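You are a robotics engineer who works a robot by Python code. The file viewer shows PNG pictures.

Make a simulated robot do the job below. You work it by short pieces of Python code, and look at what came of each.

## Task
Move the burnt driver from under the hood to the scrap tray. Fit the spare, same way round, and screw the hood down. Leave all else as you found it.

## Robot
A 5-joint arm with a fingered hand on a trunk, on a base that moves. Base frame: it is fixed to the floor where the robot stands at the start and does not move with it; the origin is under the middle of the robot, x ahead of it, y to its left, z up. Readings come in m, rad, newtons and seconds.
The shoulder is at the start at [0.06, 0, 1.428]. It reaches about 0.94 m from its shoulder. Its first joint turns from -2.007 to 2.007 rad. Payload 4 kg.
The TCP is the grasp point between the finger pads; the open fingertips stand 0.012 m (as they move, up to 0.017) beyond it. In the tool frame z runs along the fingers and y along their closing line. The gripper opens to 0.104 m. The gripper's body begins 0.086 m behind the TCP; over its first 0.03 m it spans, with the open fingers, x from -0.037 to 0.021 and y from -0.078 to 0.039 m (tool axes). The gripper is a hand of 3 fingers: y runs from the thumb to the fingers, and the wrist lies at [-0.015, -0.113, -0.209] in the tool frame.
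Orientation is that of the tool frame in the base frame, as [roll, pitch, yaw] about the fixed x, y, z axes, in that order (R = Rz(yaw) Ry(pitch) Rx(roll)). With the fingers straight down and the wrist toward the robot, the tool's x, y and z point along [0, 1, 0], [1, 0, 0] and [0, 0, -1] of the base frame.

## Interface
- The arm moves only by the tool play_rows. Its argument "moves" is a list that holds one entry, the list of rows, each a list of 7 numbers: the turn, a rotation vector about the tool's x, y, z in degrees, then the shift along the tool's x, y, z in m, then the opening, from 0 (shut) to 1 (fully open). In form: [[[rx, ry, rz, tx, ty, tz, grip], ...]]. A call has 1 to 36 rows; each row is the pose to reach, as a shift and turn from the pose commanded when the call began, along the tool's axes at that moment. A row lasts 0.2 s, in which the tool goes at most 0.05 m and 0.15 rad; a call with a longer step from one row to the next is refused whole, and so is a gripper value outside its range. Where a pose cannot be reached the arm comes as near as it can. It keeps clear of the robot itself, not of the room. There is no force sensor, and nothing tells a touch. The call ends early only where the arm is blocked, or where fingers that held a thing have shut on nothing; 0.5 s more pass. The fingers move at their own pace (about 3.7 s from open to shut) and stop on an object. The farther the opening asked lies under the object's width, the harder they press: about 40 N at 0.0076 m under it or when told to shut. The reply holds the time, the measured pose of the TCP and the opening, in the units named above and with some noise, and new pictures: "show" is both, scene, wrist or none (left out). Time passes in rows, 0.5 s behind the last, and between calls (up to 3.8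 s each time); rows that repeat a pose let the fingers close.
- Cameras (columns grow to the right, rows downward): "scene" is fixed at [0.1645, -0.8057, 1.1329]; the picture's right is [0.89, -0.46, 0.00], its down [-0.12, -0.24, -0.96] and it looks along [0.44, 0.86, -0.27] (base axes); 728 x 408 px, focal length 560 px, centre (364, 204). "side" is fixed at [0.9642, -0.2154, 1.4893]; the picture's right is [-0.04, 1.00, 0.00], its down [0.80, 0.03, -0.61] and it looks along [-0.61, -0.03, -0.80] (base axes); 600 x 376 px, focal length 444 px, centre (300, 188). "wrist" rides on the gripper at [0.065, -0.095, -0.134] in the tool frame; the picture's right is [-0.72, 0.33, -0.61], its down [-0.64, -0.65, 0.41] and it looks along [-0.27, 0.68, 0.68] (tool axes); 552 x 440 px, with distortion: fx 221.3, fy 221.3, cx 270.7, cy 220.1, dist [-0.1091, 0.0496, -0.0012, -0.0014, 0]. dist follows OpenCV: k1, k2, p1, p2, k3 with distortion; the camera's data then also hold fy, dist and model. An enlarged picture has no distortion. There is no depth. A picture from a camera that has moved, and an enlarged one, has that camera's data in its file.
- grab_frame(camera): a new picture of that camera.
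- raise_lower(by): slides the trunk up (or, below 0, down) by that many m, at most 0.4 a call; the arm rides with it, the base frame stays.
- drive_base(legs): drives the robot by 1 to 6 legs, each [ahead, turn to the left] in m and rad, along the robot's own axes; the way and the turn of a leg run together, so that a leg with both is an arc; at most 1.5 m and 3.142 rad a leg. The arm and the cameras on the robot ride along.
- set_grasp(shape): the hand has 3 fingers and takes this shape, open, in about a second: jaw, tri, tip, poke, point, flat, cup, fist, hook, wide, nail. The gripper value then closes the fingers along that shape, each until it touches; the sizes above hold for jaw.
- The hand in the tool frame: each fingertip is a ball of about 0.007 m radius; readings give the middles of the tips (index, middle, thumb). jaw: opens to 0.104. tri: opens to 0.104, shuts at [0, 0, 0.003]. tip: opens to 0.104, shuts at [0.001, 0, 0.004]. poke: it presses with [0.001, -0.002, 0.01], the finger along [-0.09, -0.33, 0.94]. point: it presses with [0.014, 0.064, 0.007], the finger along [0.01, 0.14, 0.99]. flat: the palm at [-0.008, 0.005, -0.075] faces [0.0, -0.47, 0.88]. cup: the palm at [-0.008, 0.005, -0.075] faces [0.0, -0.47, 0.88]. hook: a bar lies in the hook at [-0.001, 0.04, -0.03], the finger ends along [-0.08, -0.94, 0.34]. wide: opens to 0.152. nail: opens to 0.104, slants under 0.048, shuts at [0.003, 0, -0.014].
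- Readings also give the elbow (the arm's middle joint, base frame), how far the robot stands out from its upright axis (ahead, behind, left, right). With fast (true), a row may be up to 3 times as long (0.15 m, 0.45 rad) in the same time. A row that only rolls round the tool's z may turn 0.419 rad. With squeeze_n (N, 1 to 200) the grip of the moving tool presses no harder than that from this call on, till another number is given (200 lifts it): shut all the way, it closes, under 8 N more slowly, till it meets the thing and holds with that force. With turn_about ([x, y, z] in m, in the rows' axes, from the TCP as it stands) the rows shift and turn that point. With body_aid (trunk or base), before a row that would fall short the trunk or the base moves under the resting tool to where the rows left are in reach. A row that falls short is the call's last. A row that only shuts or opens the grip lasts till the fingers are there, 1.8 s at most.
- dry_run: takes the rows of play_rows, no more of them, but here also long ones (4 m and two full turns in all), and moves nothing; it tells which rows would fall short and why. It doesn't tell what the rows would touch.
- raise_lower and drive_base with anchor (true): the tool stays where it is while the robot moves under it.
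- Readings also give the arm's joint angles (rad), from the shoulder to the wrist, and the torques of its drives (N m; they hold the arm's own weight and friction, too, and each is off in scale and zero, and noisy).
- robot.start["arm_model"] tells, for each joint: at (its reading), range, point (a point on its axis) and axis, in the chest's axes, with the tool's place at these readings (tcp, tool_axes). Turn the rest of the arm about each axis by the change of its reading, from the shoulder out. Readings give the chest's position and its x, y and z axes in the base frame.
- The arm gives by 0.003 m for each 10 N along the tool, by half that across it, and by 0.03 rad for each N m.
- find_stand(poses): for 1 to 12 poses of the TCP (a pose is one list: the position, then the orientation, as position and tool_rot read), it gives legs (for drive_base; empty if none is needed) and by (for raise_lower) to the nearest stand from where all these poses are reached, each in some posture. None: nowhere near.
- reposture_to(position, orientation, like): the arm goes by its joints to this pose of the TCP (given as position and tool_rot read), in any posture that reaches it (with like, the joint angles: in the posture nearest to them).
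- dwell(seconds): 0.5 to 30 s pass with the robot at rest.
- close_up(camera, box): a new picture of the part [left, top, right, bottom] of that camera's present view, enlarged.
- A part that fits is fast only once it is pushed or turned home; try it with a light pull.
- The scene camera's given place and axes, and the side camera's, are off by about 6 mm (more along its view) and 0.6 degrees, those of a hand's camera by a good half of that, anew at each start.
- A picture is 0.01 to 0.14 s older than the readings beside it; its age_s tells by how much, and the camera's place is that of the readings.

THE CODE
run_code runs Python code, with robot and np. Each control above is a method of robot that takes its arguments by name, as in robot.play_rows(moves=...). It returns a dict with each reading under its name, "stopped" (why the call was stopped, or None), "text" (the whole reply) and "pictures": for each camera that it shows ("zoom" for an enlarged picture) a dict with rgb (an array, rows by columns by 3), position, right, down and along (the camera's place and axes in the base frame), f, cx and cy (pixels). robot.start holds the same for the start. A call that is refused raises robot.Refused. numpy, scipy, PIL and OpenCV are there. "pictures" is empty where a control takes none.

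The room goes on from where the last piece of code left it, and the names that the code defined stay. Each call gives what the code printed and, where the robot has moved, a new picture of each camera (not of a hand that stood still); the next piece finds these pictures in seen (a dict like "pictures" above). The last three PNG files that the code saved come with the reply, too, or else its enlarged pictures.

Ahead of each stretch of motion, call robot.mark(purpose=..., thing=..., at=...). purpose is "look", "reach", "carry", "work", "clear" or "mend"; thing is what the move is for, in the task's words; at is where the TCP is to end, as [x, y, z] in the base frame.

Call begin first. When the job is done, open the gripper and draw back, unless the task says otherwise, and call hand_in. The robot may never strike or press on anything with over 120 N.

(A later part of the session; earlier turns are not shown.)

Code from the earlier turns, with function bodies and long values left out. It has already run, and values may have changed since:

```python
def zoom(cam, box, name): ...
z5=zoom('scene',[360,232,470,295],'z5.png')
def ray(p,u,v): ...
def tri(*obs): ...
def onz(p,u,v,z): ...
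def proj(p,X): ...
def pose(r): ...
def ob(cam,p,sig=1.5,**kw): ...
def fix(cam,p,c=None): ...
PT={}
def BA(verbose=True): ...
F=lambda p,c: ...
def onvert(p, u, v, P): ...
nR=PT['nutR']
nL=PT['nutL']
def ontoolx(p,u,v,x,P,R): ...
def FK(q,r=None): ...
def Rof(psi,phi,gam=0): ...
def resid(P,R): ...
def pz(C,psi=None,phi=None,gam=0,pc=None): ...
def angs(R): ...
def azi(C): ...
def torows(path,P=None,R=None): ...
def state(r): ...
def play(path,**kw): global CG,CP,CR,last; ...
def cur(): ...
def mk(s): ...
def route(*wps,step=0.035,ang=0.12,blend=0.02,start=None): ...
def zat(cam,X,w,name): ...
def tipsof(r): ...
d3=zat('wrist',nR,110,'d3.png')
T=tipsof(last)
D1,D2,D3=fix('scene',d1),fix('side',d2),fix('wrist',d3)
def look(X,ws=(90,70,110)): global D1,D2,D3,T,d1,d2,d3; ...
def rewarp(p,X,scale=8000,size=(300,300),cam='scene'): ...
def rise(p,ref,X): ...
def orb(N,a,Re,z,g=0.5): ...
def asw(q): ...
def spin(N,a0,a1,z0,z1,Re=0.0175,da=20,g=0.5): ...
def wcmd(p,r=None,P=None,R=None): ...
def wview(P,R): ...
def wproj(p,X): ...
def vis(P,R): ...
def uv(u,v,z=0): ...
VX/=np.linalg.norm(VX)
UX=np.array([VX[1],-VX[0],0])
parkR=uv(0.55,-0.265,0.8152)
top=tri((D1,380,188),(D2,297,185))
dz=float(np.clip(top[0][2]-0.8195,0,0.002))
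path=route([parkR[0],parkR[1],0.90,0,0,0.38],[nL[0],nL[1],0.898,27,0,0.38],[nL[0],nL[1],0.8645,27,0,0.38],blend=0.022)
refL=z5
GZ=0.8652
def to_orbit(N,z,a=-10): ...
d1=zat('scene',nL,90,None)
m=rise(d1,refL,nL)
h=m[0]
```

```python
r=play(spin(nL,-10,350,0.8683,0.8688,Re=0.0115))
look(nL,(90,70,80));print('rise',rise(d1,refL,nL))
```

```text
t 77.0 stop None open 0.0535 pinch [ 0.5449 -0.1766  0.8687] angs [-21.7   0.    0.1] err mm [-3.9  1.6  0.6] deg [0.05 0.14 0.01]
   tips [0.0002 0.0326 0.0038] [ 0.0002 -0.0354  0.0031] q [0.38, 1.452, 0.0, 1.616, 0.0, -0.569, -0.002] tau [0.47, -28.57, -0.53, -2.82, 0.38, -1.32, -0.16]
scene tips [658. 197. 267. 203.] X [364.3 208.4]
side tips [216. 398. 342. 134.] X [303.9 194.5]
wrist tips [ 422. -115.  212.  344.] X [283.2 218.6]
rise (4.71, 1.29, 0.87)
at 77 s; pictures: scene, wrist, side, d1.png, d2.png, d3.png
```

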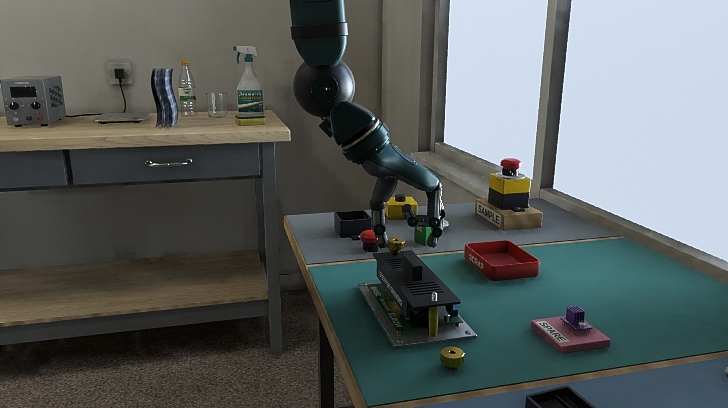

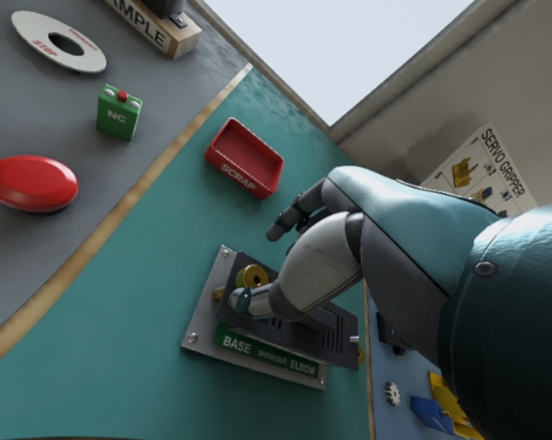

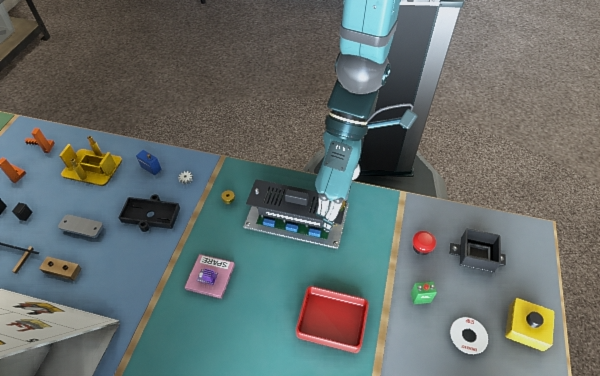

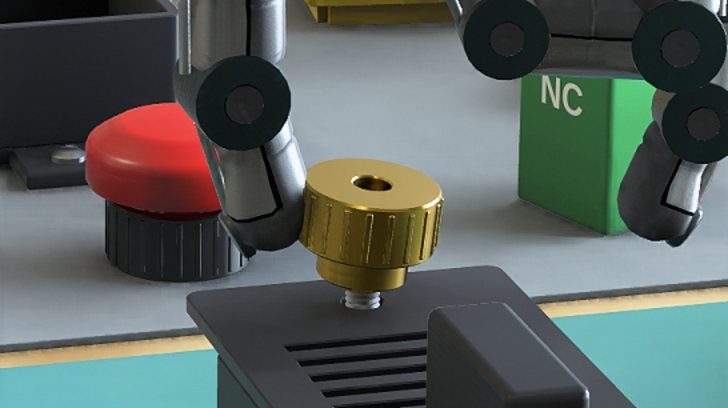

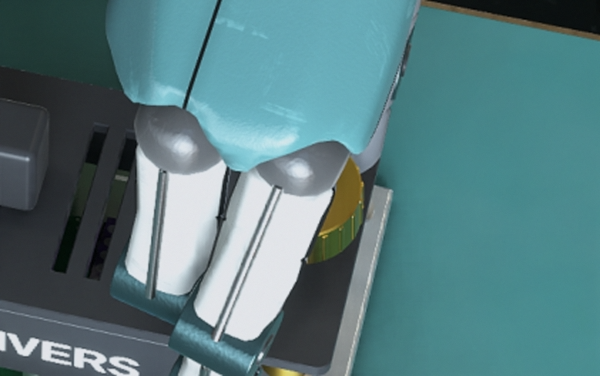

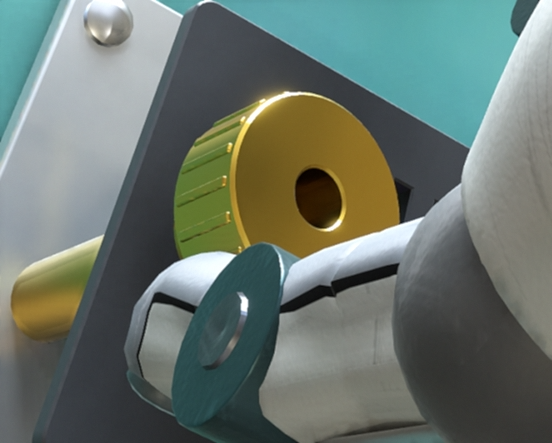

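```python
PC=np.array([0.001,-0.0002,0.003])
robot.mark(purpose='reach',thing='left thumb nut',at=[float(nL[0]),float(nL[1]),0.870])
path=[mk([nL[0]+0.009,nL[1]-0.004,0.8678,0,0,0.47]),mk([nL[0]+0.001,nL[1],0.8672,0,0,0.42]),mk([nL[0],nL[1],0.8672,0,0,0.36]),mk([nL[0],nL[1],0.8672,0,0,0.12])]
r=play(path,squeeze_n=10)
parkL=uv(0.55,0.003,0.8152);print(parkL)
robot.mark(purpose='carry',thing='left thumb nut',at=[float(x) for x in pz(parkL,phi=0)[0]])
r=play([mk([nL[0],nL[1],z,0,0,0.12]) for z in (0.870,0.874,0.881)])
look(nL+[0,0,0.008],(90,70,70))
```

```text
t 79.8 stop None open 0.0222 pinch [ 0.5271 -0.1733  0.8672] angs [-21.9  -0.2   0. ] err mm [-0.8 -1.3 -0.5] deg [-0.15  0.1   0.07]
   tips [0.0011 0.0169 0.0027] [ 0.0005 -0.0173  0.0023] q [0.386, 1.445, 0.0, 1.681, 0.0, -0.63, -0.002] tau [0.17, -23.25, -0.44, 0.95, 0.35, -0.29, -0.18]
[ 0.5386 -0.1117  0.8152]
t 80.8 stop None open 0.0219 pinch [ 0.5254 -0.1727  0.8803] angs [-21.9  -0.2   0.1] err mm [-2.1 -0.3 -0.6] deg [-0.1   0.2   0.07]
   tips [0.0007 0.0157 0.0034] [-0.0002 -0.0166  0.0028] q [0.386, 1.405, 0.0, 1.721, 0.0, -0.63, -0.002] tau [0.38, -23.87, -0.6, -0.42, 0.36, -0.54, -0.16]
scene tips [449. 188. 260. 191.] X [365.  208.4]
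side tips [275. 233. 331. 108.] X [306.6 192.8]
wrist tips [358. 116. 254. 370.] X [281.2 219.7]
at 81 s; pictures: scene, wrist, side, d1.png, d2.png, d3.png
```

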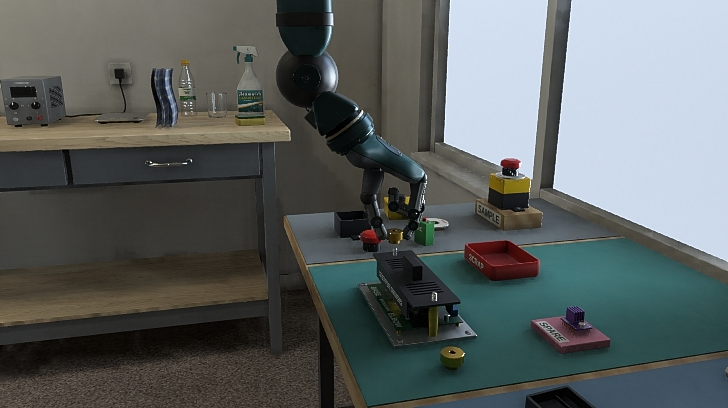

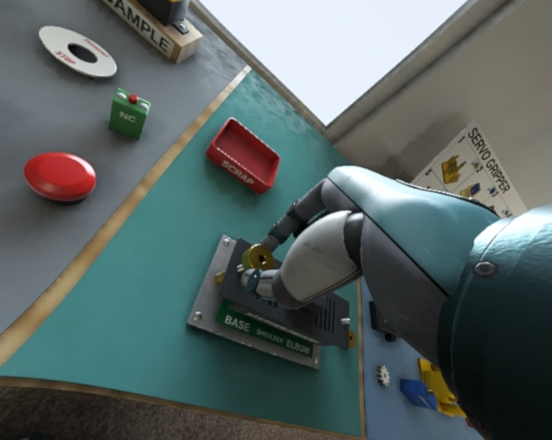

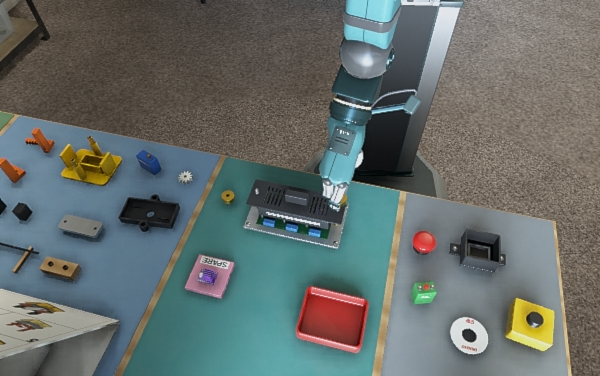

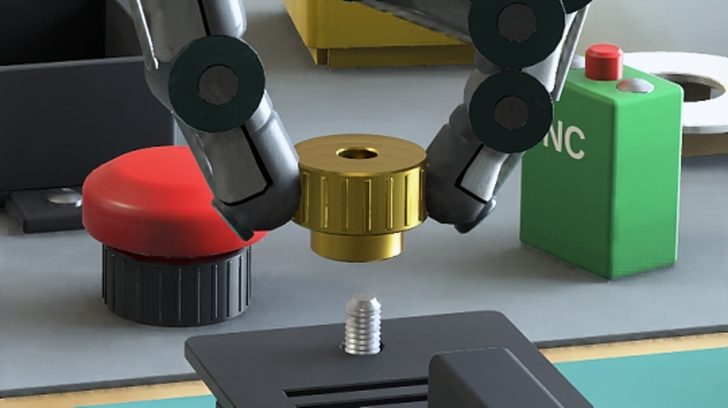

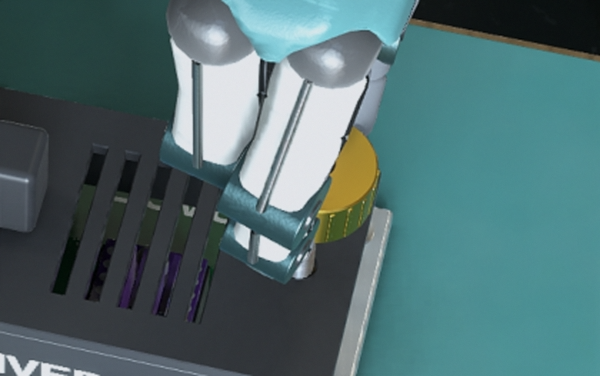

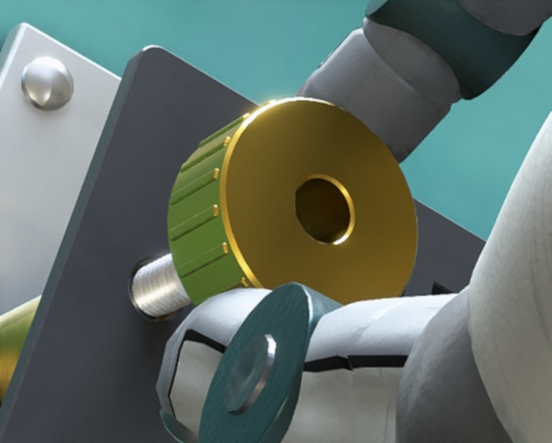

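```python
top=tri((D1,357,153),(fix('wrist',wcmd(d3)),325,209));print(top,onvert(D1,357,153,nL))
parkL=uv(0.55,0.010,0.8022+0.881-(onvert(D1,357,153,nL)[1]-0.017));print(parkL)
path=route([parkL[0],parkL[1]-0.003,0.886,0,0,0.12],[parkL[0],parkL[1],parkL[2]+0.004,0,0,0.12],step=0.025,blend=0.025)+[mk([*parkL,0,0,0.12])]
r=play(path)
look(parkL,(90,70,70))
```

```text
(array([ 0.5276, -0.1703,  0.8861]), [0.0006, 0.0006]) (np.float64(-0.0015138645854090133), np.float64(0.8861921813881074))
[ 0.54   -0.1048  0.814 ]
t 82.5 stop None open 0.0219 pinch [ 0.5398 -0.1031  0.8137] angs [-14.1   0.1   0.3] err mm [ 0.2  2.3 -0.2] deg [0.13 0.3  0.05]
   tips [0.0007 0.0157 0.0034] [-0.0002 -0.0166  0.0028] q [0.244, 1.599, 0.0, 1.536, 0.0, -0.635, 0.002] tau [0.09, -23.44, -0.63, -0.39, 0.36, -0.69, -0.16]
scene tips [446. 199. 279. 211.] X [368.2 206.5]
side tips [296. 258. 321. 128.] X [300.4 191.8]
wrist tips [317.  99. 212. 352.] X [283.  221.1]
at 83 s; pictures: scene, wrist, side, d1.png, d2.png, d3.png
```

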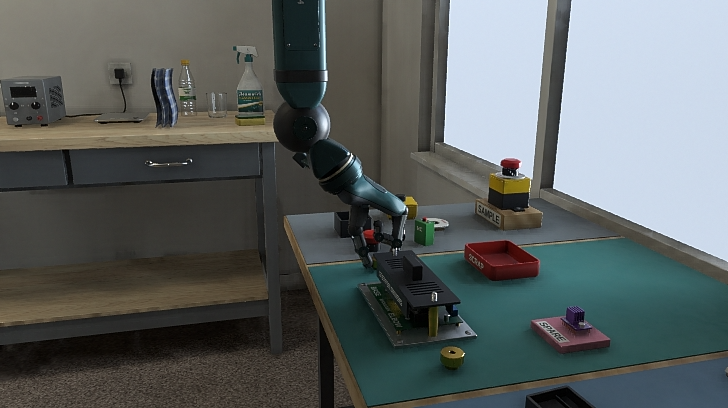

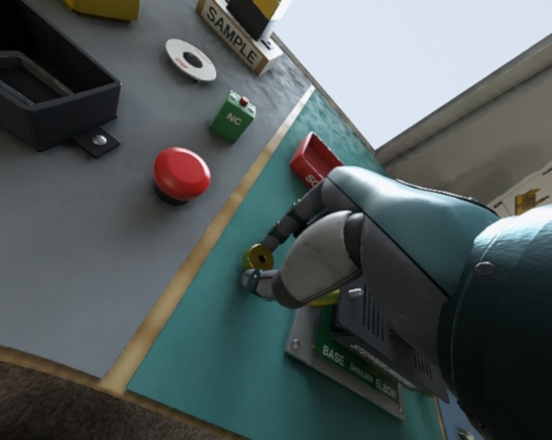

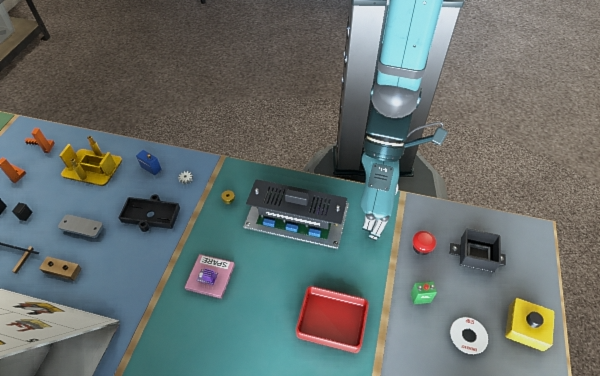

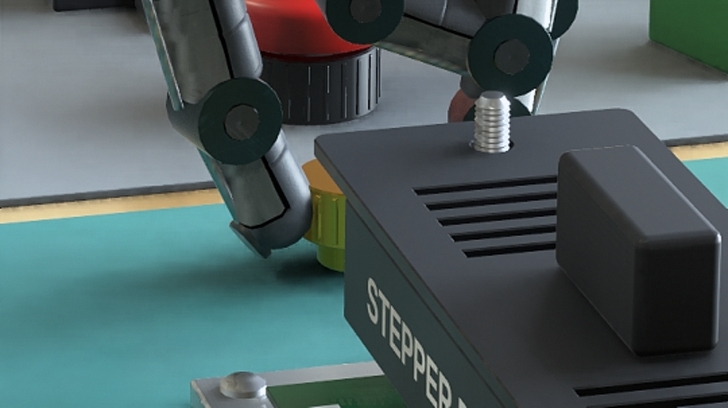

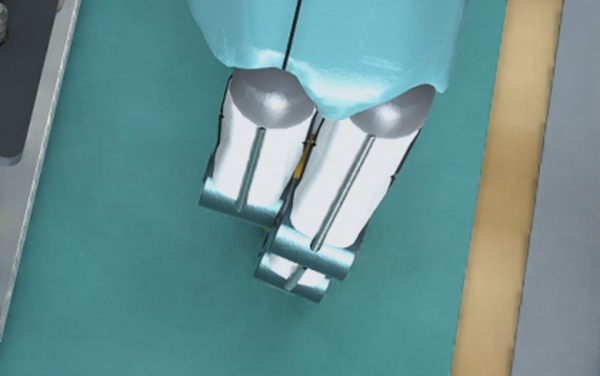

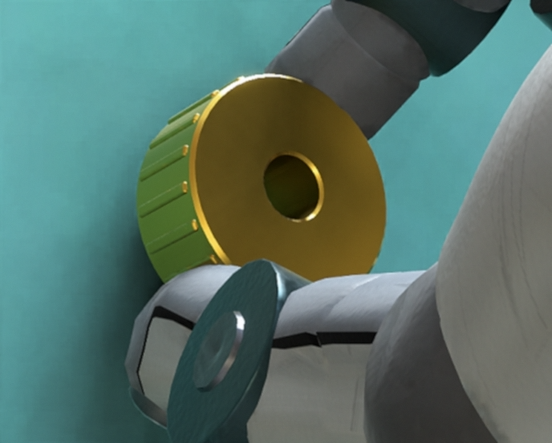

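```python
robot.mark(purpose='clear',thing='left thumb nut',at=[float(parkL[0]),float(parkL[1]),0.90])
r=play([mk([*parkL,0,0,0.24]),mk([*parkL,0,0,0.36])]+route([parkL[0],parkL[1],0.885,0,0,0.45],[parkL[0]-0.005,parkL[1]-0.025,0.90,-3,0,0.5],start=[*parkL,0,0,0.36]))
HC=(nL+nR)/2;HC[2]=0.8635
PSI=-12.03
robot.mark(purpose='reach',thing='hood',at=[float(x) for x in pz(HC,psi=PSI)[0]])
r=robot.set_grasp(shape='jaw');last=r;CG=1.0;state(r)
PCtip=PC.copy();PC=np.array([-0.001,-0.0004,0.0035])
phH=angs(pz(HC,psi=PSI)[1])[1];print(phH)
r=play(route([HC[0],HC[1],0.897,phH,0,0.52],[*HC,phH,0,0.36],blend=0.025))
look(HC,(110,90,130))
```

```text
t 84.6 stop None open 0.0502 pinch [ 0.5344 -0.1295  0.9011] angs [-12.9  -2.8  -0. ] err mm [-0.7  1.4  1.6] deg [ 0.24 -0.08 -0.09]
   tips [0.0003 0.033  0.0038] [-0.0004 -0.0328  0.0032] q [0.291, 1.34, 0.0, 1.794, 0.0, -0.642, -0.082] tau [0.81, -24.53, -0.56, 0.07, 0.39, -0.66, -0.21]
t 85.5 stop None open 0.0954 pinch [ 0.5346 -0.1266  0.902 ] angs [-12.9  -2.9   0.1] err mm [-1.1  1.1  1.6] deg [ 0.15  0.06 -0.15]
   tips [0.0062 0.0588 0.0026] [ 0.0002 -0.0587  0.0023] q [0.291, 1.34, 0.0, 1.794, 0.0, -0.641, -0.084] tau [0.3, -23.92, -0.46, 0.09, 0.38, -0.62, -0.16]
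-12.710856489452686
t 88.6 stop None open 0.0383 pinch [ 0.5131 -0.2402  0.8637] angs [-12.1 -12.7   0.1] err mm [-0.8 -0.2  1.2] deg [ 0.07  0.08 -0.07]
   tips [0.0062 0.0255 0.0039] [ 0.0002 -0.0254  0.0033] q [0.496, 1.461, 0.0, 1.632, 0.0, -0.627, -0.36] tau [0.32, -25.23, -0.61, -0.02, 0.39, -0.65, -0.15]
scene tips [482. 186. 238. 212.] X [369.1 206.6]
side tips [305. 277. 333. 116.] X [305.1 193.3]
wrist tips [303. 104. 230. 329.] X [281.  216.9]
at 89 s; pictures: scene, wrist, side, d1.png, d2.png, d3.png
```

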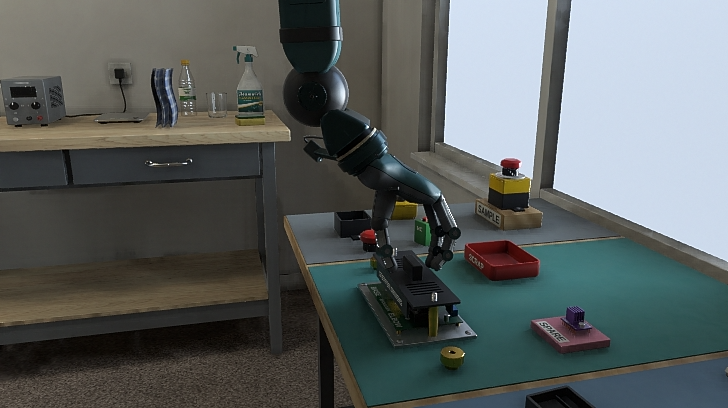

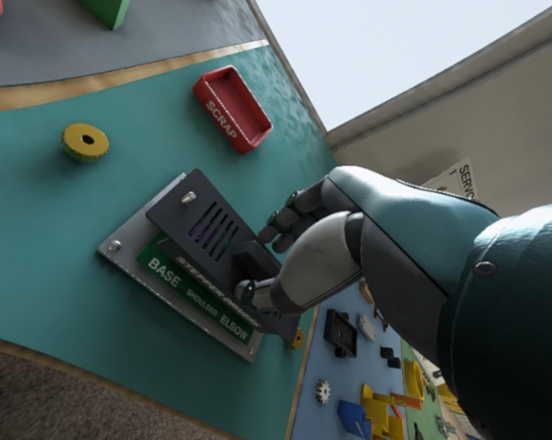

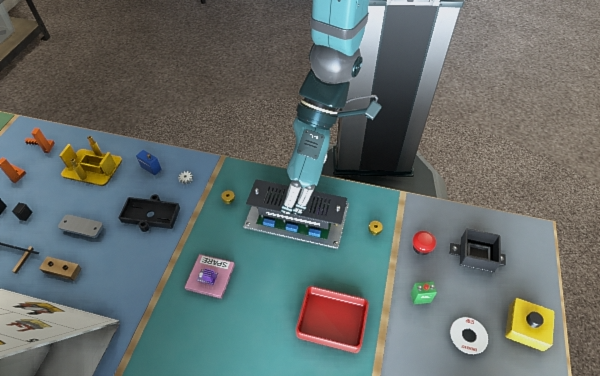

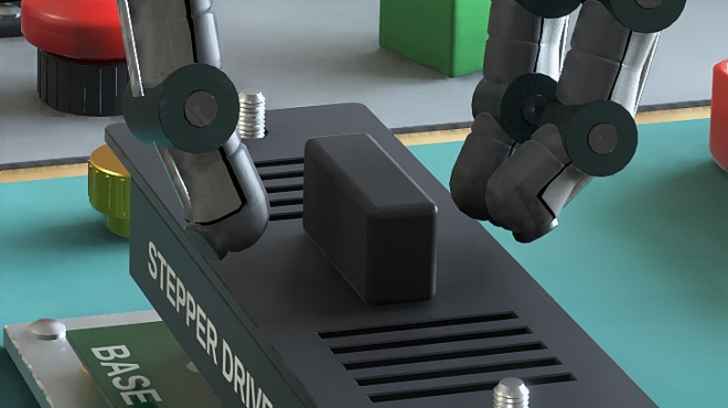

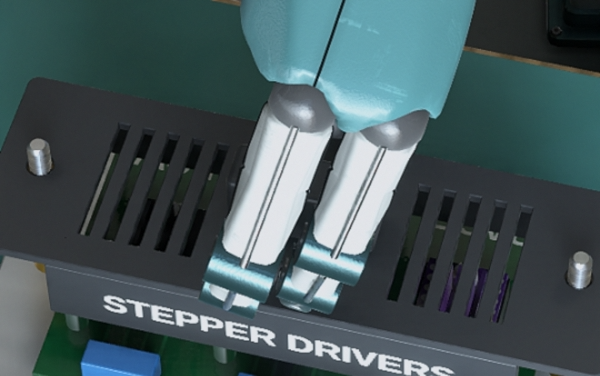

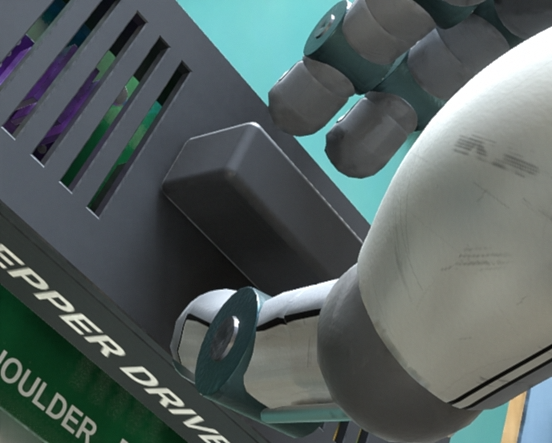

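```python
HC[2]=0.8620
r=play([mk([*HC,phH,0,0.25]),mk([*HC,phH,0,0.02])],squeeze_n=15)
parkH=uv(0.647,-0.122,0.836);print(parkH)
robot.mark(purpose='carry',thing='hood',at=[float(x) for x in pz(parkH,phi=phH)[0]])
r=play([mk([HC[0],HC[1],HC[2]+dz,phH,0,0.02]) for dz in (0.003,0.008,0.015,0.026,0.038)])
look(HC+[0,0,0.02],(150,130,260))
```

```text
t 90.5 stop None open 0.0095 pinch [ 0.5125 -0.2395  0.8609] angs [-12.1 -12.7   0. ] err mm [ 0.6 -0.4 -0.1] deg [ 0.05  0.01 -0.05]
   tips [0.0073 0.0101 0.0042] [ 0.     -0.0143  0.0027] q [0.494, 1.468, 0.0, 1.623, 0.0, -0.628, -0.358] tau [0.18, -23.74, -0.52, 1.01, 0.38, -0.28, -0.16]
[ 0.6074 -0.2541  0.836 ]
t 91.8 stop None open 0.0083 pinch [ 0.5111 -0.2389  0.8985] angs [-12.1 -12.7   0. ] err mm [-0.5 -0.1 -0.2] deg [ 0.05  0.01 -0.05]
   tips [0.0073 0.0101 0.0042] [ 0.0007 -0.0151  0.0032] q [0.496, 1.358, 0.0, 1.73, 0.0, -0.623, -0.36] tau [0.31, -24.31, -0.53, -0.68, 0.36, -0.58, -0.14]
scene tips [393. 138. 308. 145.] X [364.6 206.5]
side tips [316. 191. 317. 130.] X [303.1 190. ]
wrist tips [303. 179. 292. 239.] X [278.6 215.1]
at 92 s; pictures: scene, wrist, side, d1.png, d2.png, d3.png
```

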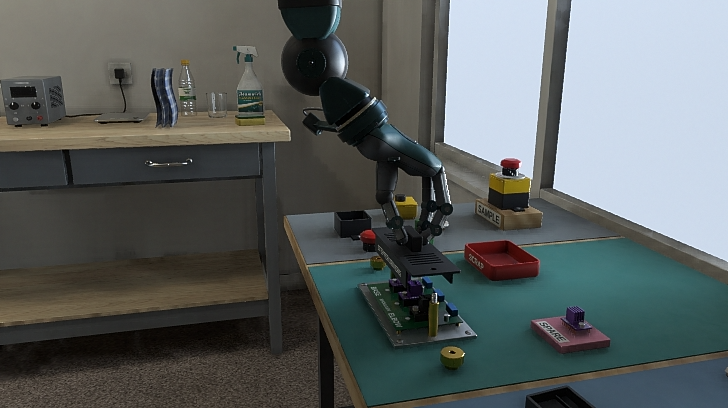

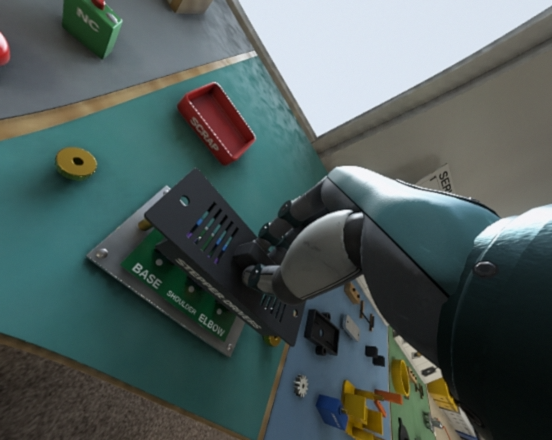

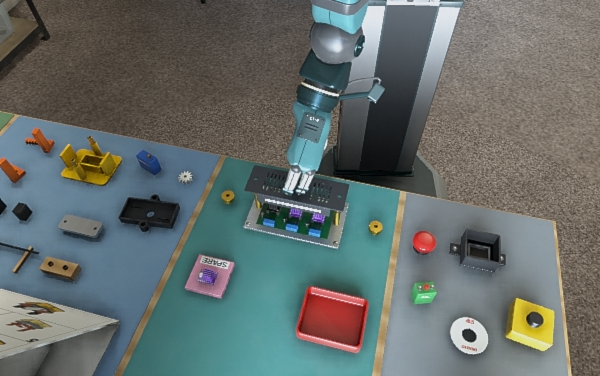

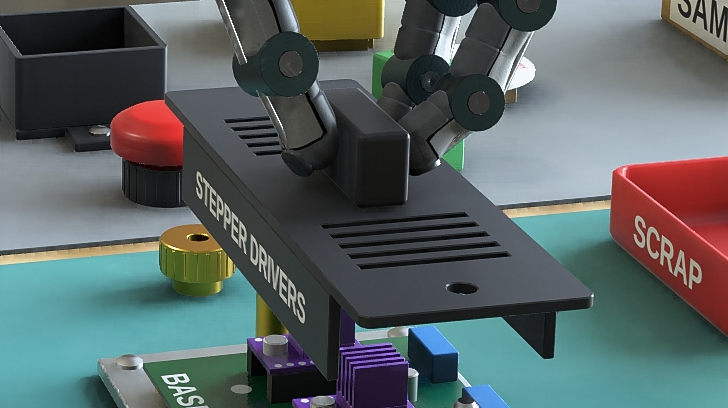

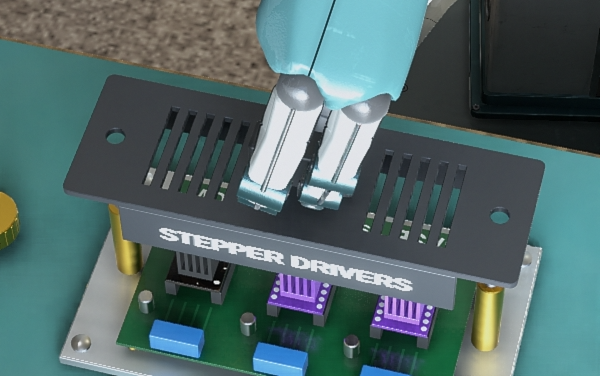

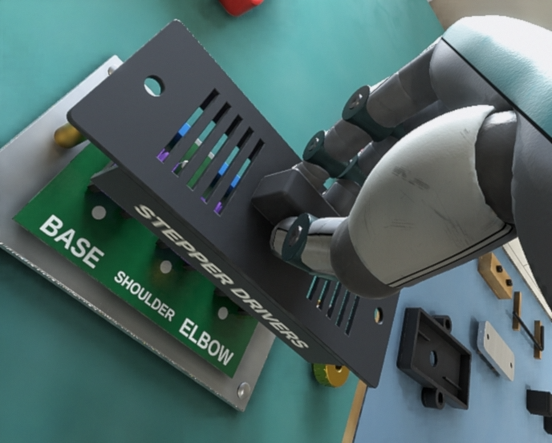

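```python
def UV(X): return np.array([X@UX,X@VX,X[2]])
for n,a,b in [('hNR',(357,320),(108,73)),('hFR',(594,296),(62,190)),('hNL',(164,93),(547,162)),('hFL',(355,79),(518,284)),('nutR',(462,288),(116,135))]:
    X,e=tri((D1,*a),(D2,*b));print(n,UV(X),UV(X-PT[n]),e)
X,e=tri((D1,554,357),(D2,123,240));print('skirt far R bottom',UV(X),e)
print('plate',UV(PT['plFR']),UV(PT['plFL']),'foam',UV(PT['foNL']),UV(PT['foNR']),'tray',UV(np.array([0.6608,-0.2183,0.826])),UV(np.array([0.6809,-0.1227,0.826])))
print('left nut parked',onz(D1,197,238,0.8194))
```

```text
hNR [ 0.5205 -0.2175  0.8887] [-0.0027 -0.0003  0.0376] [0.0005, 0.0005]
hFR [ 0.5785 -0.2167  0.8884] [-0.0023 -0.0002  0.0372] [0.0002, 0.0002]
hNL [ 0.5216 -0.0458  0.8882] [-0.0017  0.0001  0.0371] [0.0001, 0.0001]
hFL [ 0.5787 -0.0459  0.8881] [-0.002   0.0002  0.037 ] [0.0006, 0.0006]
nutR [ 0.5499 -0.2053  0.889 ] [-0.0023  0.0002  0.0209] [0.0003, 0.0003]
skirt far R bottom [ 0.5787 -0.1952  0.864 ] [0.0, 0.0]
plate [ 0.6013 -0.2193  0.8069] [ 0.6018 -0.0443  0.807 ] foam [ 0.6753 -0.21    0.8114] [ 0.6754 -0.273   0.8115] tray [ 0.6918 -0.0758  0.826 ] [0.6915 0.0219 0.826 ]
left nut parked [ 0.5391 -0.1023  0.8194]
at 92 s; pictures: none, as the robot has not moved
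```

```python
parkH=uv(0.647,-0.114,0.8380)
path=route([parkH[0]-0.002,parkH[1],0.901,phH,0,0.02],[parkH[0],parkH[1],parkH[2]+0.004,phH,0,0.02],step=0.025,blend=0.014)+[mk([*parkH,phH,0,0.02])]
r=play(path)
look(parkH,(170,130,260))
```

```text
t 93.8 stop None open 0.0085 pinch [ 0.6067 -0.2404  0.8373] angs [ -7.9 -12.6  -0.1] err mm [ 0.   1.4 -0.1] deg [ 0.08 -0.16  0.01]
   tips [0.0055 0.0083 0.0031] [ 0.0007 -0.0151  0.0032] q [0.421, 1.621, 0.0, 1.201, 0.0, -0.36, -0.356] tau [0.28, -22.85, -0.57, -1.42, 0.37, -0.11, -0.19]
scene tips [376. 197. 317. 209.] X [364.6 206.6]
side tips [321. 215. 320. 155.] X [303.7 189.4]
wrist tips [271. 187. 257. 242.] X [276.9 215.7]
at 94 s; pictures: scene, wrist, side, d1.png, d2.png, d3.png
```

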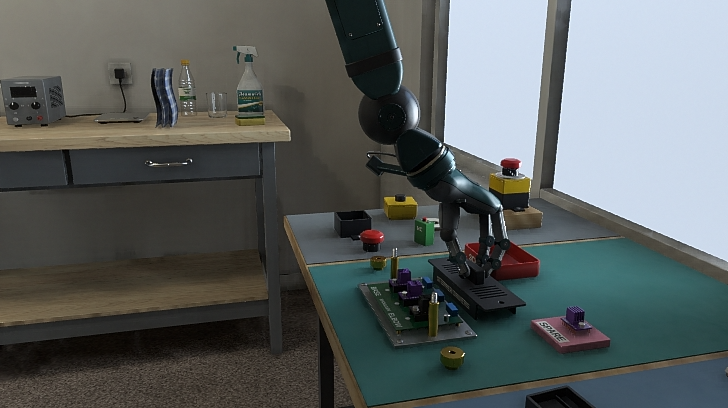

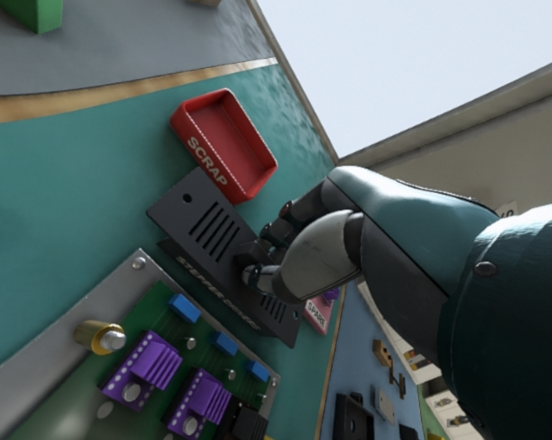

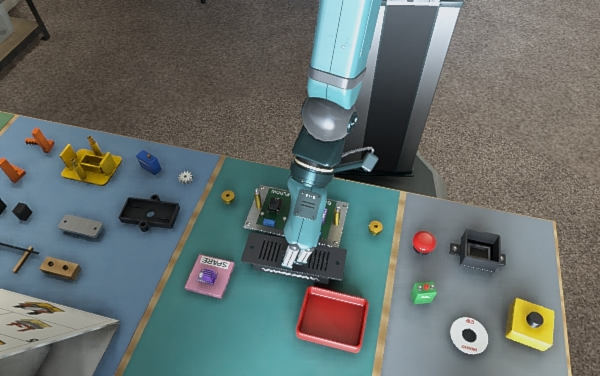

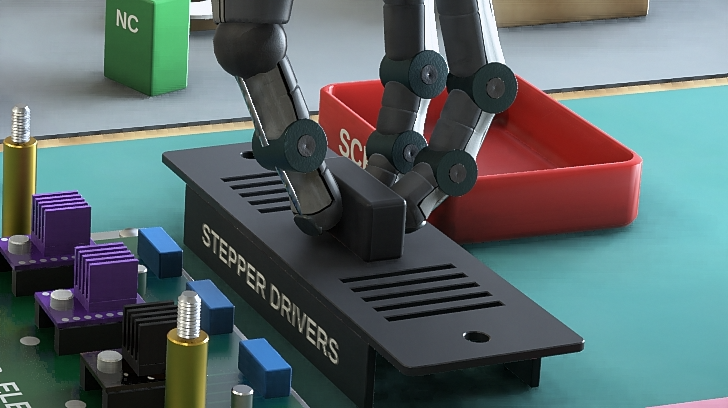

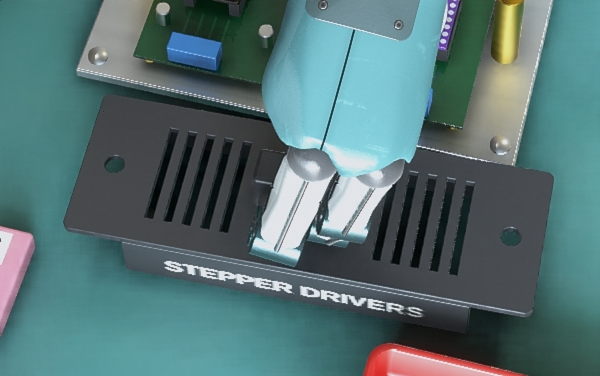

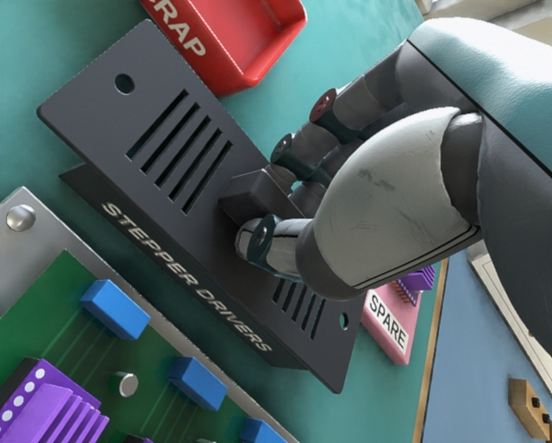

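```python
print(UV(tri((D1,476,336),(D2,115,163))[0]))
B=uv(0.552,-0.171,0.835)
g1=zat('scene',B+[0.003,0.015,0],75,'g1.png');g2=zat('side',B,50,'g2.png');g3=zat('wrist',uv(0.552,-0.13,0.835),220,'g3.png')
```

```text
[ 0.648  -0.186   0.8274]
at 94 s; pictures: g1.png, g2.png, g3.png
```

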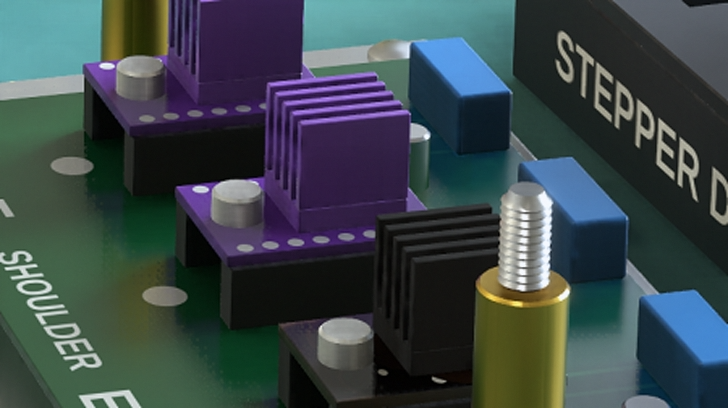

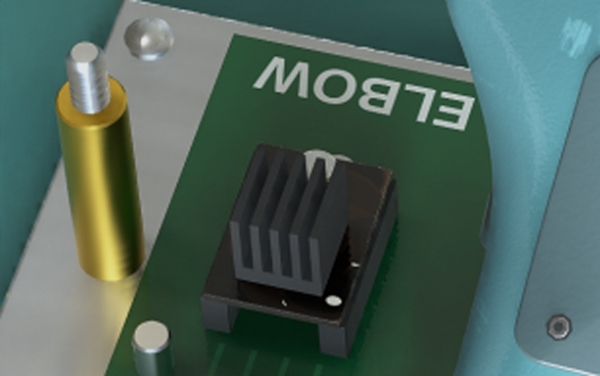

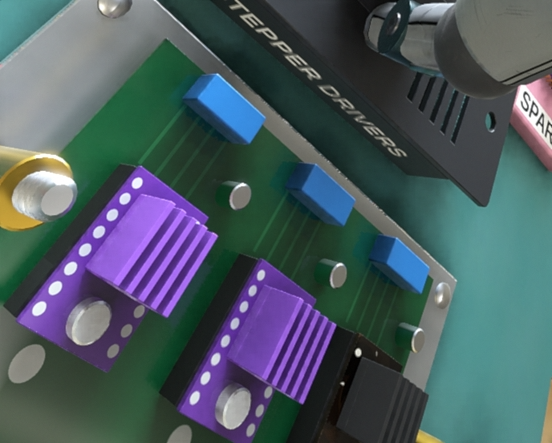

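```python
G1,G2,G3=fix('scene',g1),fix('side',g2),fix('wrist',wcmd(g3))
def tuv(*o):
    X,e=tri(*o);return UV(X),e
print('stud',tuv((G1,526,188),(G2,84,52)))
print('sink NL',tuv((G1,375,214),(G2,345,157)),'NR',tuv((G1,413,259),(G2,258,143)),'FL',tuv((G1,489,203),(G2,318,238)))
zt=tuv((G1,375,214),(G2,345,157))[0][2]
print('sink FR',UV(onz(G2,229,221,zt)))
print('pcb NL',tuv((G1,277,325),(G2,393,169)))
zp=tuv((G1,277,325),(G2,393,169))[0][2]
print('pcb FR',UV(onz(G2,201,293,zp)),'FL',UV(onz(G2,342,321,zp)))
print('trim',tuv((G1,345,329),(G2,317,162)))
for n,q in [('NL',(175,186)),('NR',(220,254))]: print('shoulder pcb',n,UV(onz(G1,*q,zp)))
for n,q in [('NL',(83,63)),('NR',(124,125))]: print('base pcb',n,UV(onz(G1,*q,zp)))
X=onz(G1,220,254,zp);print('socket bottom',onvert(G1,228,330,X))
print('spare sink',[UV(np.array(x)) for x in [[0.6546,-0.3905,0.8352],[0.6418,-0.3882,0.8353],[0.6443,-0.3735,0.8351],[0.6576,-0.3761,0.835]]])
print('spare pcb',[UV(np.array(x)) for x in [[0.6565,-0.4023,0.8195],[0.6415,-0.3686,0.8196],[0.635,-0.3979,0.8194]]],UV(PT['trim']))
print('cap',tuv((G1,647,406),(G2,151,336)))
```

```text
stud (array([ 0.552 , -0.2055,  0.8604]), [0.0, 0.0])
sink NL (array([ 0.5476, -0.1668,  0.8403]), [0.0003, 0.0003]) NR (array([ 0.5479, -0.1804,  0.8402]), [0.0001, 0.0001]) FL (array([ 0.5628, -0.1667,  0.8399]), [0.0002, 0.0002])
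sink FR [ 0.5632 -0.1805  0.8403]
pcb NL (array([ 0.5369, -0.1626,  0.8244]), [0.0, 0.0])
pcb FR [ 0.5668 -0.1849  0.8244] FL [ 0.5664 -0.1624  0.8244]
trim (array([ 0.5416, -0.1736,  0.8286]), [0.0003, 0.0003])
shoulder pcb NL [ 0.5372 -0.1202  0.8244]
shoulder pcb NR [ 0.5364 -0.1414  0.8244]
base pcb NL [ 0.5372 -0.0782  0.8244]
base pcb NR [ 0.5365 -0.0997  0.8244]
socket bottom (np.float64(0.0012290632955420599), np.float64(0.8137239765845197))
spare sink [array([ 0.7216, -0.2455,  0.8352]), array([ 0.7086, -0.246 ,  0.8353]), array([ 0.708 , -0.2311,  0.8351]), array([ 0.7215, -0.2308,  0.835 ])]
spare pcb [array([ 0.7259, -0.2567,  0.8195]), array([ 0.7042, -0.2269,  0.8196]), array([ 0.704 , -0.2569,  0.8194])] [ 0.715  -0.252   0.8232]
cap (array([ 0.5749, -0.1906,  0.8222]), [0.0, 0.0])
at 94 s; pictures: none, as the robot has not moved
```

```python
robot.mark(purpose='clear',thing='hood',at=[float(parkH[0])-0.02,float(parkH[1]),0.885])
r=play([mk([*parkH,phH,0,0.16]),mk([*parkH,phH,0,0.28])]+route([parkH[0],parkH[1],0.872,phH,0,0.38],[parkH[0]-0.02,parkH[1]-0.007,0.885,phH,0,0.45],start=[*parkH,phH,0,0.28],blend=0.012))
BG=uv(0.5554,-0.1736,0.8368)
PCjaw=PC.copy();PC=PCtip.copy()
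phB=angs(pz(BG,psi=PSI)[1])[1];print(phB)
robot.mark(purpose='reach',thing='burnt driver',at=[float(x) for x in pz(BG,psi=PSI)[0]])
r=robot.set_grasp(shape='tip');last=r;CG=1.0;state(r)
r=play(route([BG[0],BG[1],0.875,phB,0,0.45],[BG[0],BG[1],BG[2]+0.001,phB,0,0.26],blend=0.02))
look(BG,(75,60,90))
```

```text
t 96.5 stop None open 0.0467 pinch [ 0.5884 -0.2488  0.8833] angs [ -9.1 -12.8  -0.1] err mm [-1.2  0.9  0. ] deg [-0.14 -0.12  0.23]
   tips [0.0055 0.0304 0.005 ] [ 0.0004 -0.0312  0.0037] q [0.447, 1.459, 0.0, 1.428, 0.0, -0.424, -0.363] tau [0.64, -27.14, -0.62, -1.53, 0.36, -0.58, -0.2]
-16.21942813741665
t 97.4 stop None open 0.0958 pinch [ 0.5868 -0.2514  0.8856] angs [ -9.1 -12.8  -0. ] err mm [-1.5  0.6 -0.1] deg [-0.13 -0.01  0.2 ]
   tips [-0.0001  0.0564  0.0032] [ 0.     -0.0591  0.0019] q [0.447, 1.459, 0.0, 1.428, 0.0, -0.424, -0.363] tau [0.42, -26.23, -0.62, -1.79, 0.36, -0.55, -0.15]
t 100.9 stop None open 0.0304 pinch [ 0.505  -0.2858  0.837 ] angs [-12.1 -16.2  -0. ] err mm [-0.8  0.1 -0.3] deg [ 0.05 -0.04 -0.1 ]
   tips [0.0006 0.0214 0.0046] [ 0.0006 -0.024   0.0028] q [0.565, 1.553, 0.0, 1.503, 0.0, -0.611, -0.45] tau [0.24, -24.09, -0.58, -0.88, 0.37, -0.62, -0.16]
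scene tips [533. 196. 184. 221.] X [372.6 205.8]
side tips [272. 283. 345.  82.] X [309.7 190.5]
wrist tips [333. 112. 216. 379.] X [281.2 219.2]
at 101 s; pictures: scene, wrist, side, d1.png, d2.png, d3.png
```

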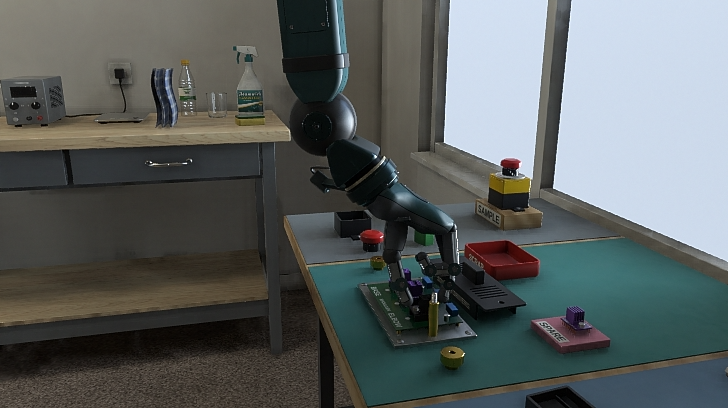

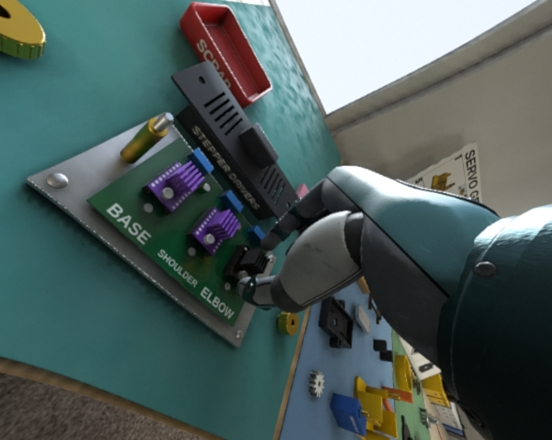

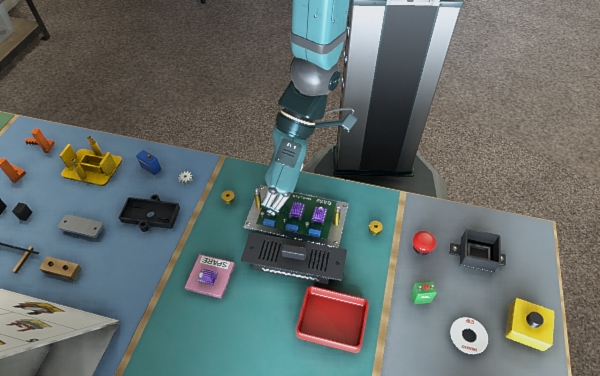

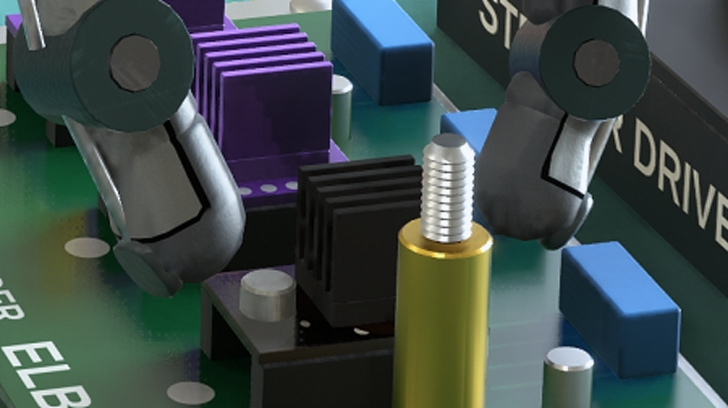

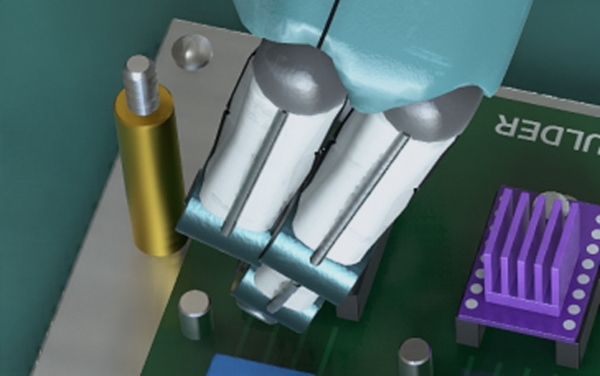

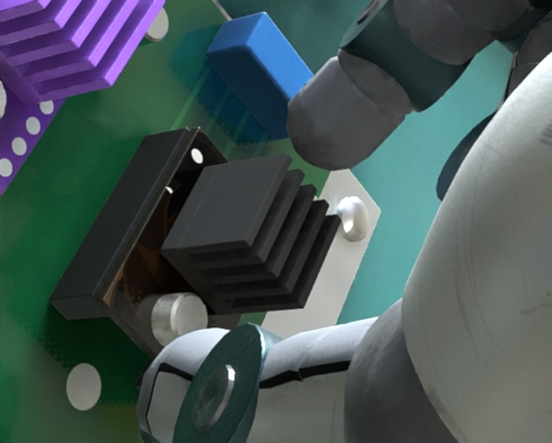

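```python
Wc=fix('wrist',wcmd(d3))
for n,X in [('sinkFL',uv(0.5628,-0.1667,0.8401)),('sinkNL',uv(0.5477,-0.1668,0.8402)),('sinkNR',uv(0.5478,-0.1804,0.8402)),('sinkFR',uv(0.563,-0.1805,0.8402)),('rivFR',PT['rivFR'])]: print(n,proj(Wc,X),proj(D3,X))
print(tuv((D1,533,186),(Wc,335,122)),tuv((D1,533,186),(D3,335,122)))
print([UV(t) for t in T])
```

```text
sinkFL [288.6797 145.3246] [291.7689 140.0807]
sinkNL [246.6389 234.7674] [250.1681 229.1359]
sinkNR [304.9702 301.2697] [308.4017 295.552 ]
sinkFR [343.8971 211.4119] [346.9145 206.0793]
rivFR [354.0568 212.8958] [356.4656 208.5418]
(array([ 0.5757, -0.1749,  0.8374]), [0.0004, 0.0004]) (array([ 0.5753, -0.1752,  0.8372]), [0.0008, 0.0008])
[array([ 0.5762, -0.1746,  0.8361]), array([ 0.551 , -0.169 ,  0.8891]), array([ 0.5308, -0.174 ,  0.8378])]
at 101 s; pictures: none, as the robot has not moved
```

```python
BG=uv(0.5558,-0.1728,0.8374)
r=play([mk([*BG,phB,0,0.2]),mk([*BG,phB,0,0.03])],squeeze_n=25)
look(BG,(75,60,90))
```

```text
t 102.8 stop None open 0.0151 pinch [ 0.5082 -0.2841  0.8386] angs [-12.1 -16.2  -0. ] err mm [-0.4  0.9 -0.3] deg [ 0.05 -0.04 -0.19]
   tips [0.0016 0.0126 0.0019] [-0.0003 -0.0111  0.0013] q [0.564, 1.557, 0.0, 1.501, 0.0, -0.613, -0.449] tau [-0.45, -27.51, -0.52, -1.84, 0.38, -1.1, -0.09]
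scene tips [462. 187. 286. 205.] X [373.5 208. ]
side tips [293. 245. 321. 136.] X [303.2 191.2]
wrist tips [308. 143. 257. 288.] X [279.4 219.8]
at 103 s; pictures: scene, wrist, side, d1.png, d2.png, d3.png
```

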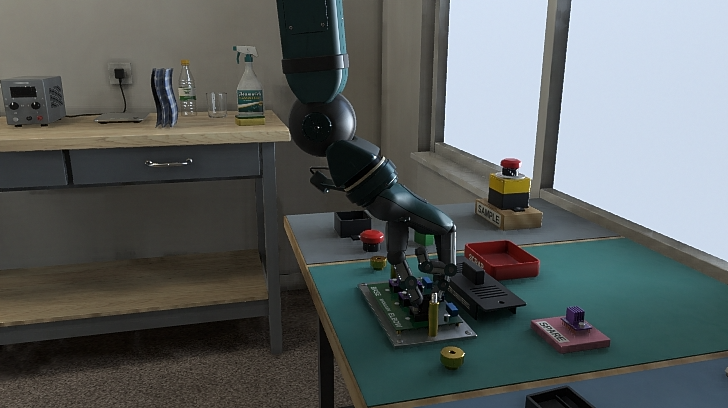

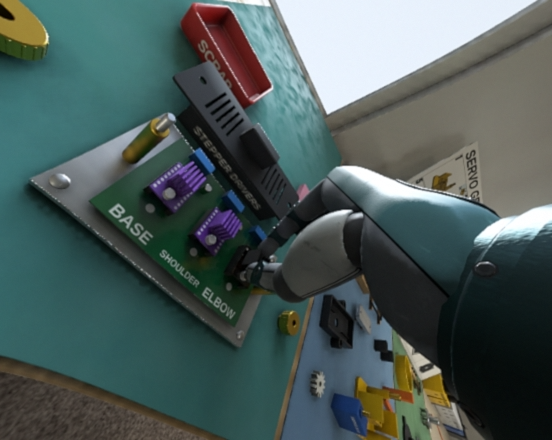

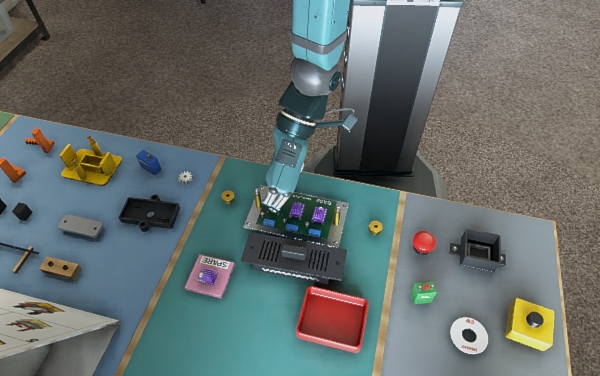

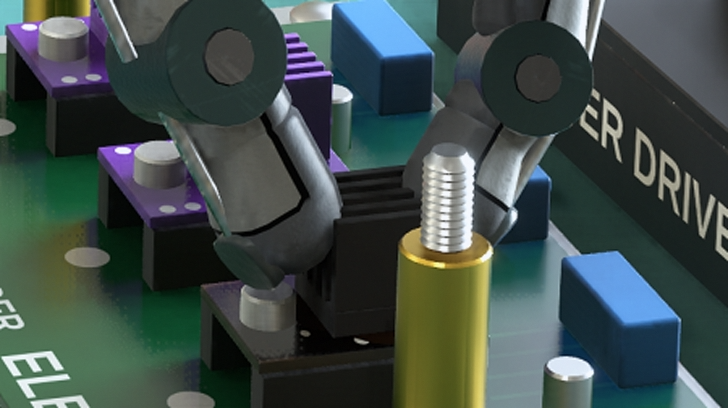

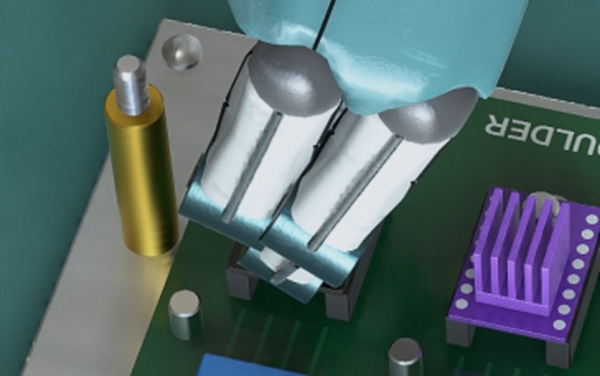

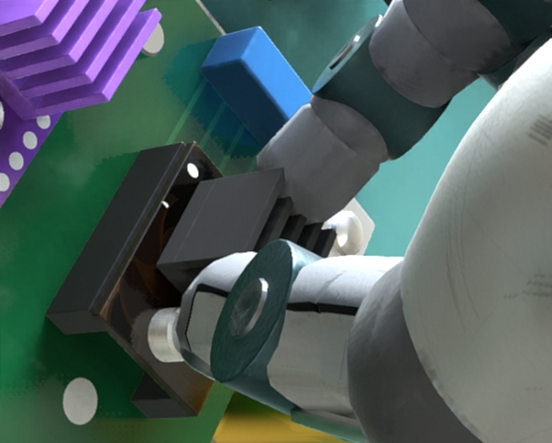

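```python
robot.mark(purpose='work',thing='burnt driver: pull from its socket',at=[float(x) for x in pz(BG+[0,0,0.02],phi=phB)[0]])
r=play([mk([BG[0],BG[1],BG[2]+dz,phB,0,0.03]) for dz in (0.0015,0.003,0.005,0.007)])
look(BG,(75,60,90))
```

```text
t 104.0 stop None open 0.0148 pinch [ 0.508  -0.2858  0.8453] angs [-12.  -16.2  -0.1] err mm [-1.1 -0.4  0.3] deg [ 0.03 -0.15 -0.05]
   tips [0.0013 0.0127 0.0033] [-0.0001 -0.0101  0.0018] q [0.564, 1.534, 0.0, 1.522, 0.0, -0.613, -0.449] tau [0.28, -25.12, -0.61, -0.4, 0.36, -0.54, -0.14]
scene tips [467. 147. 296. 157.] X [373.5 208. ]
side tips [280. 221. 310. 115.] X [303.2 191.2]
wrist tips [354. 149. 307. 288.] X [282.  220.2]
at 104 s; pictures: scene, wrist, side, d1.png, d2.png, d3.png
```

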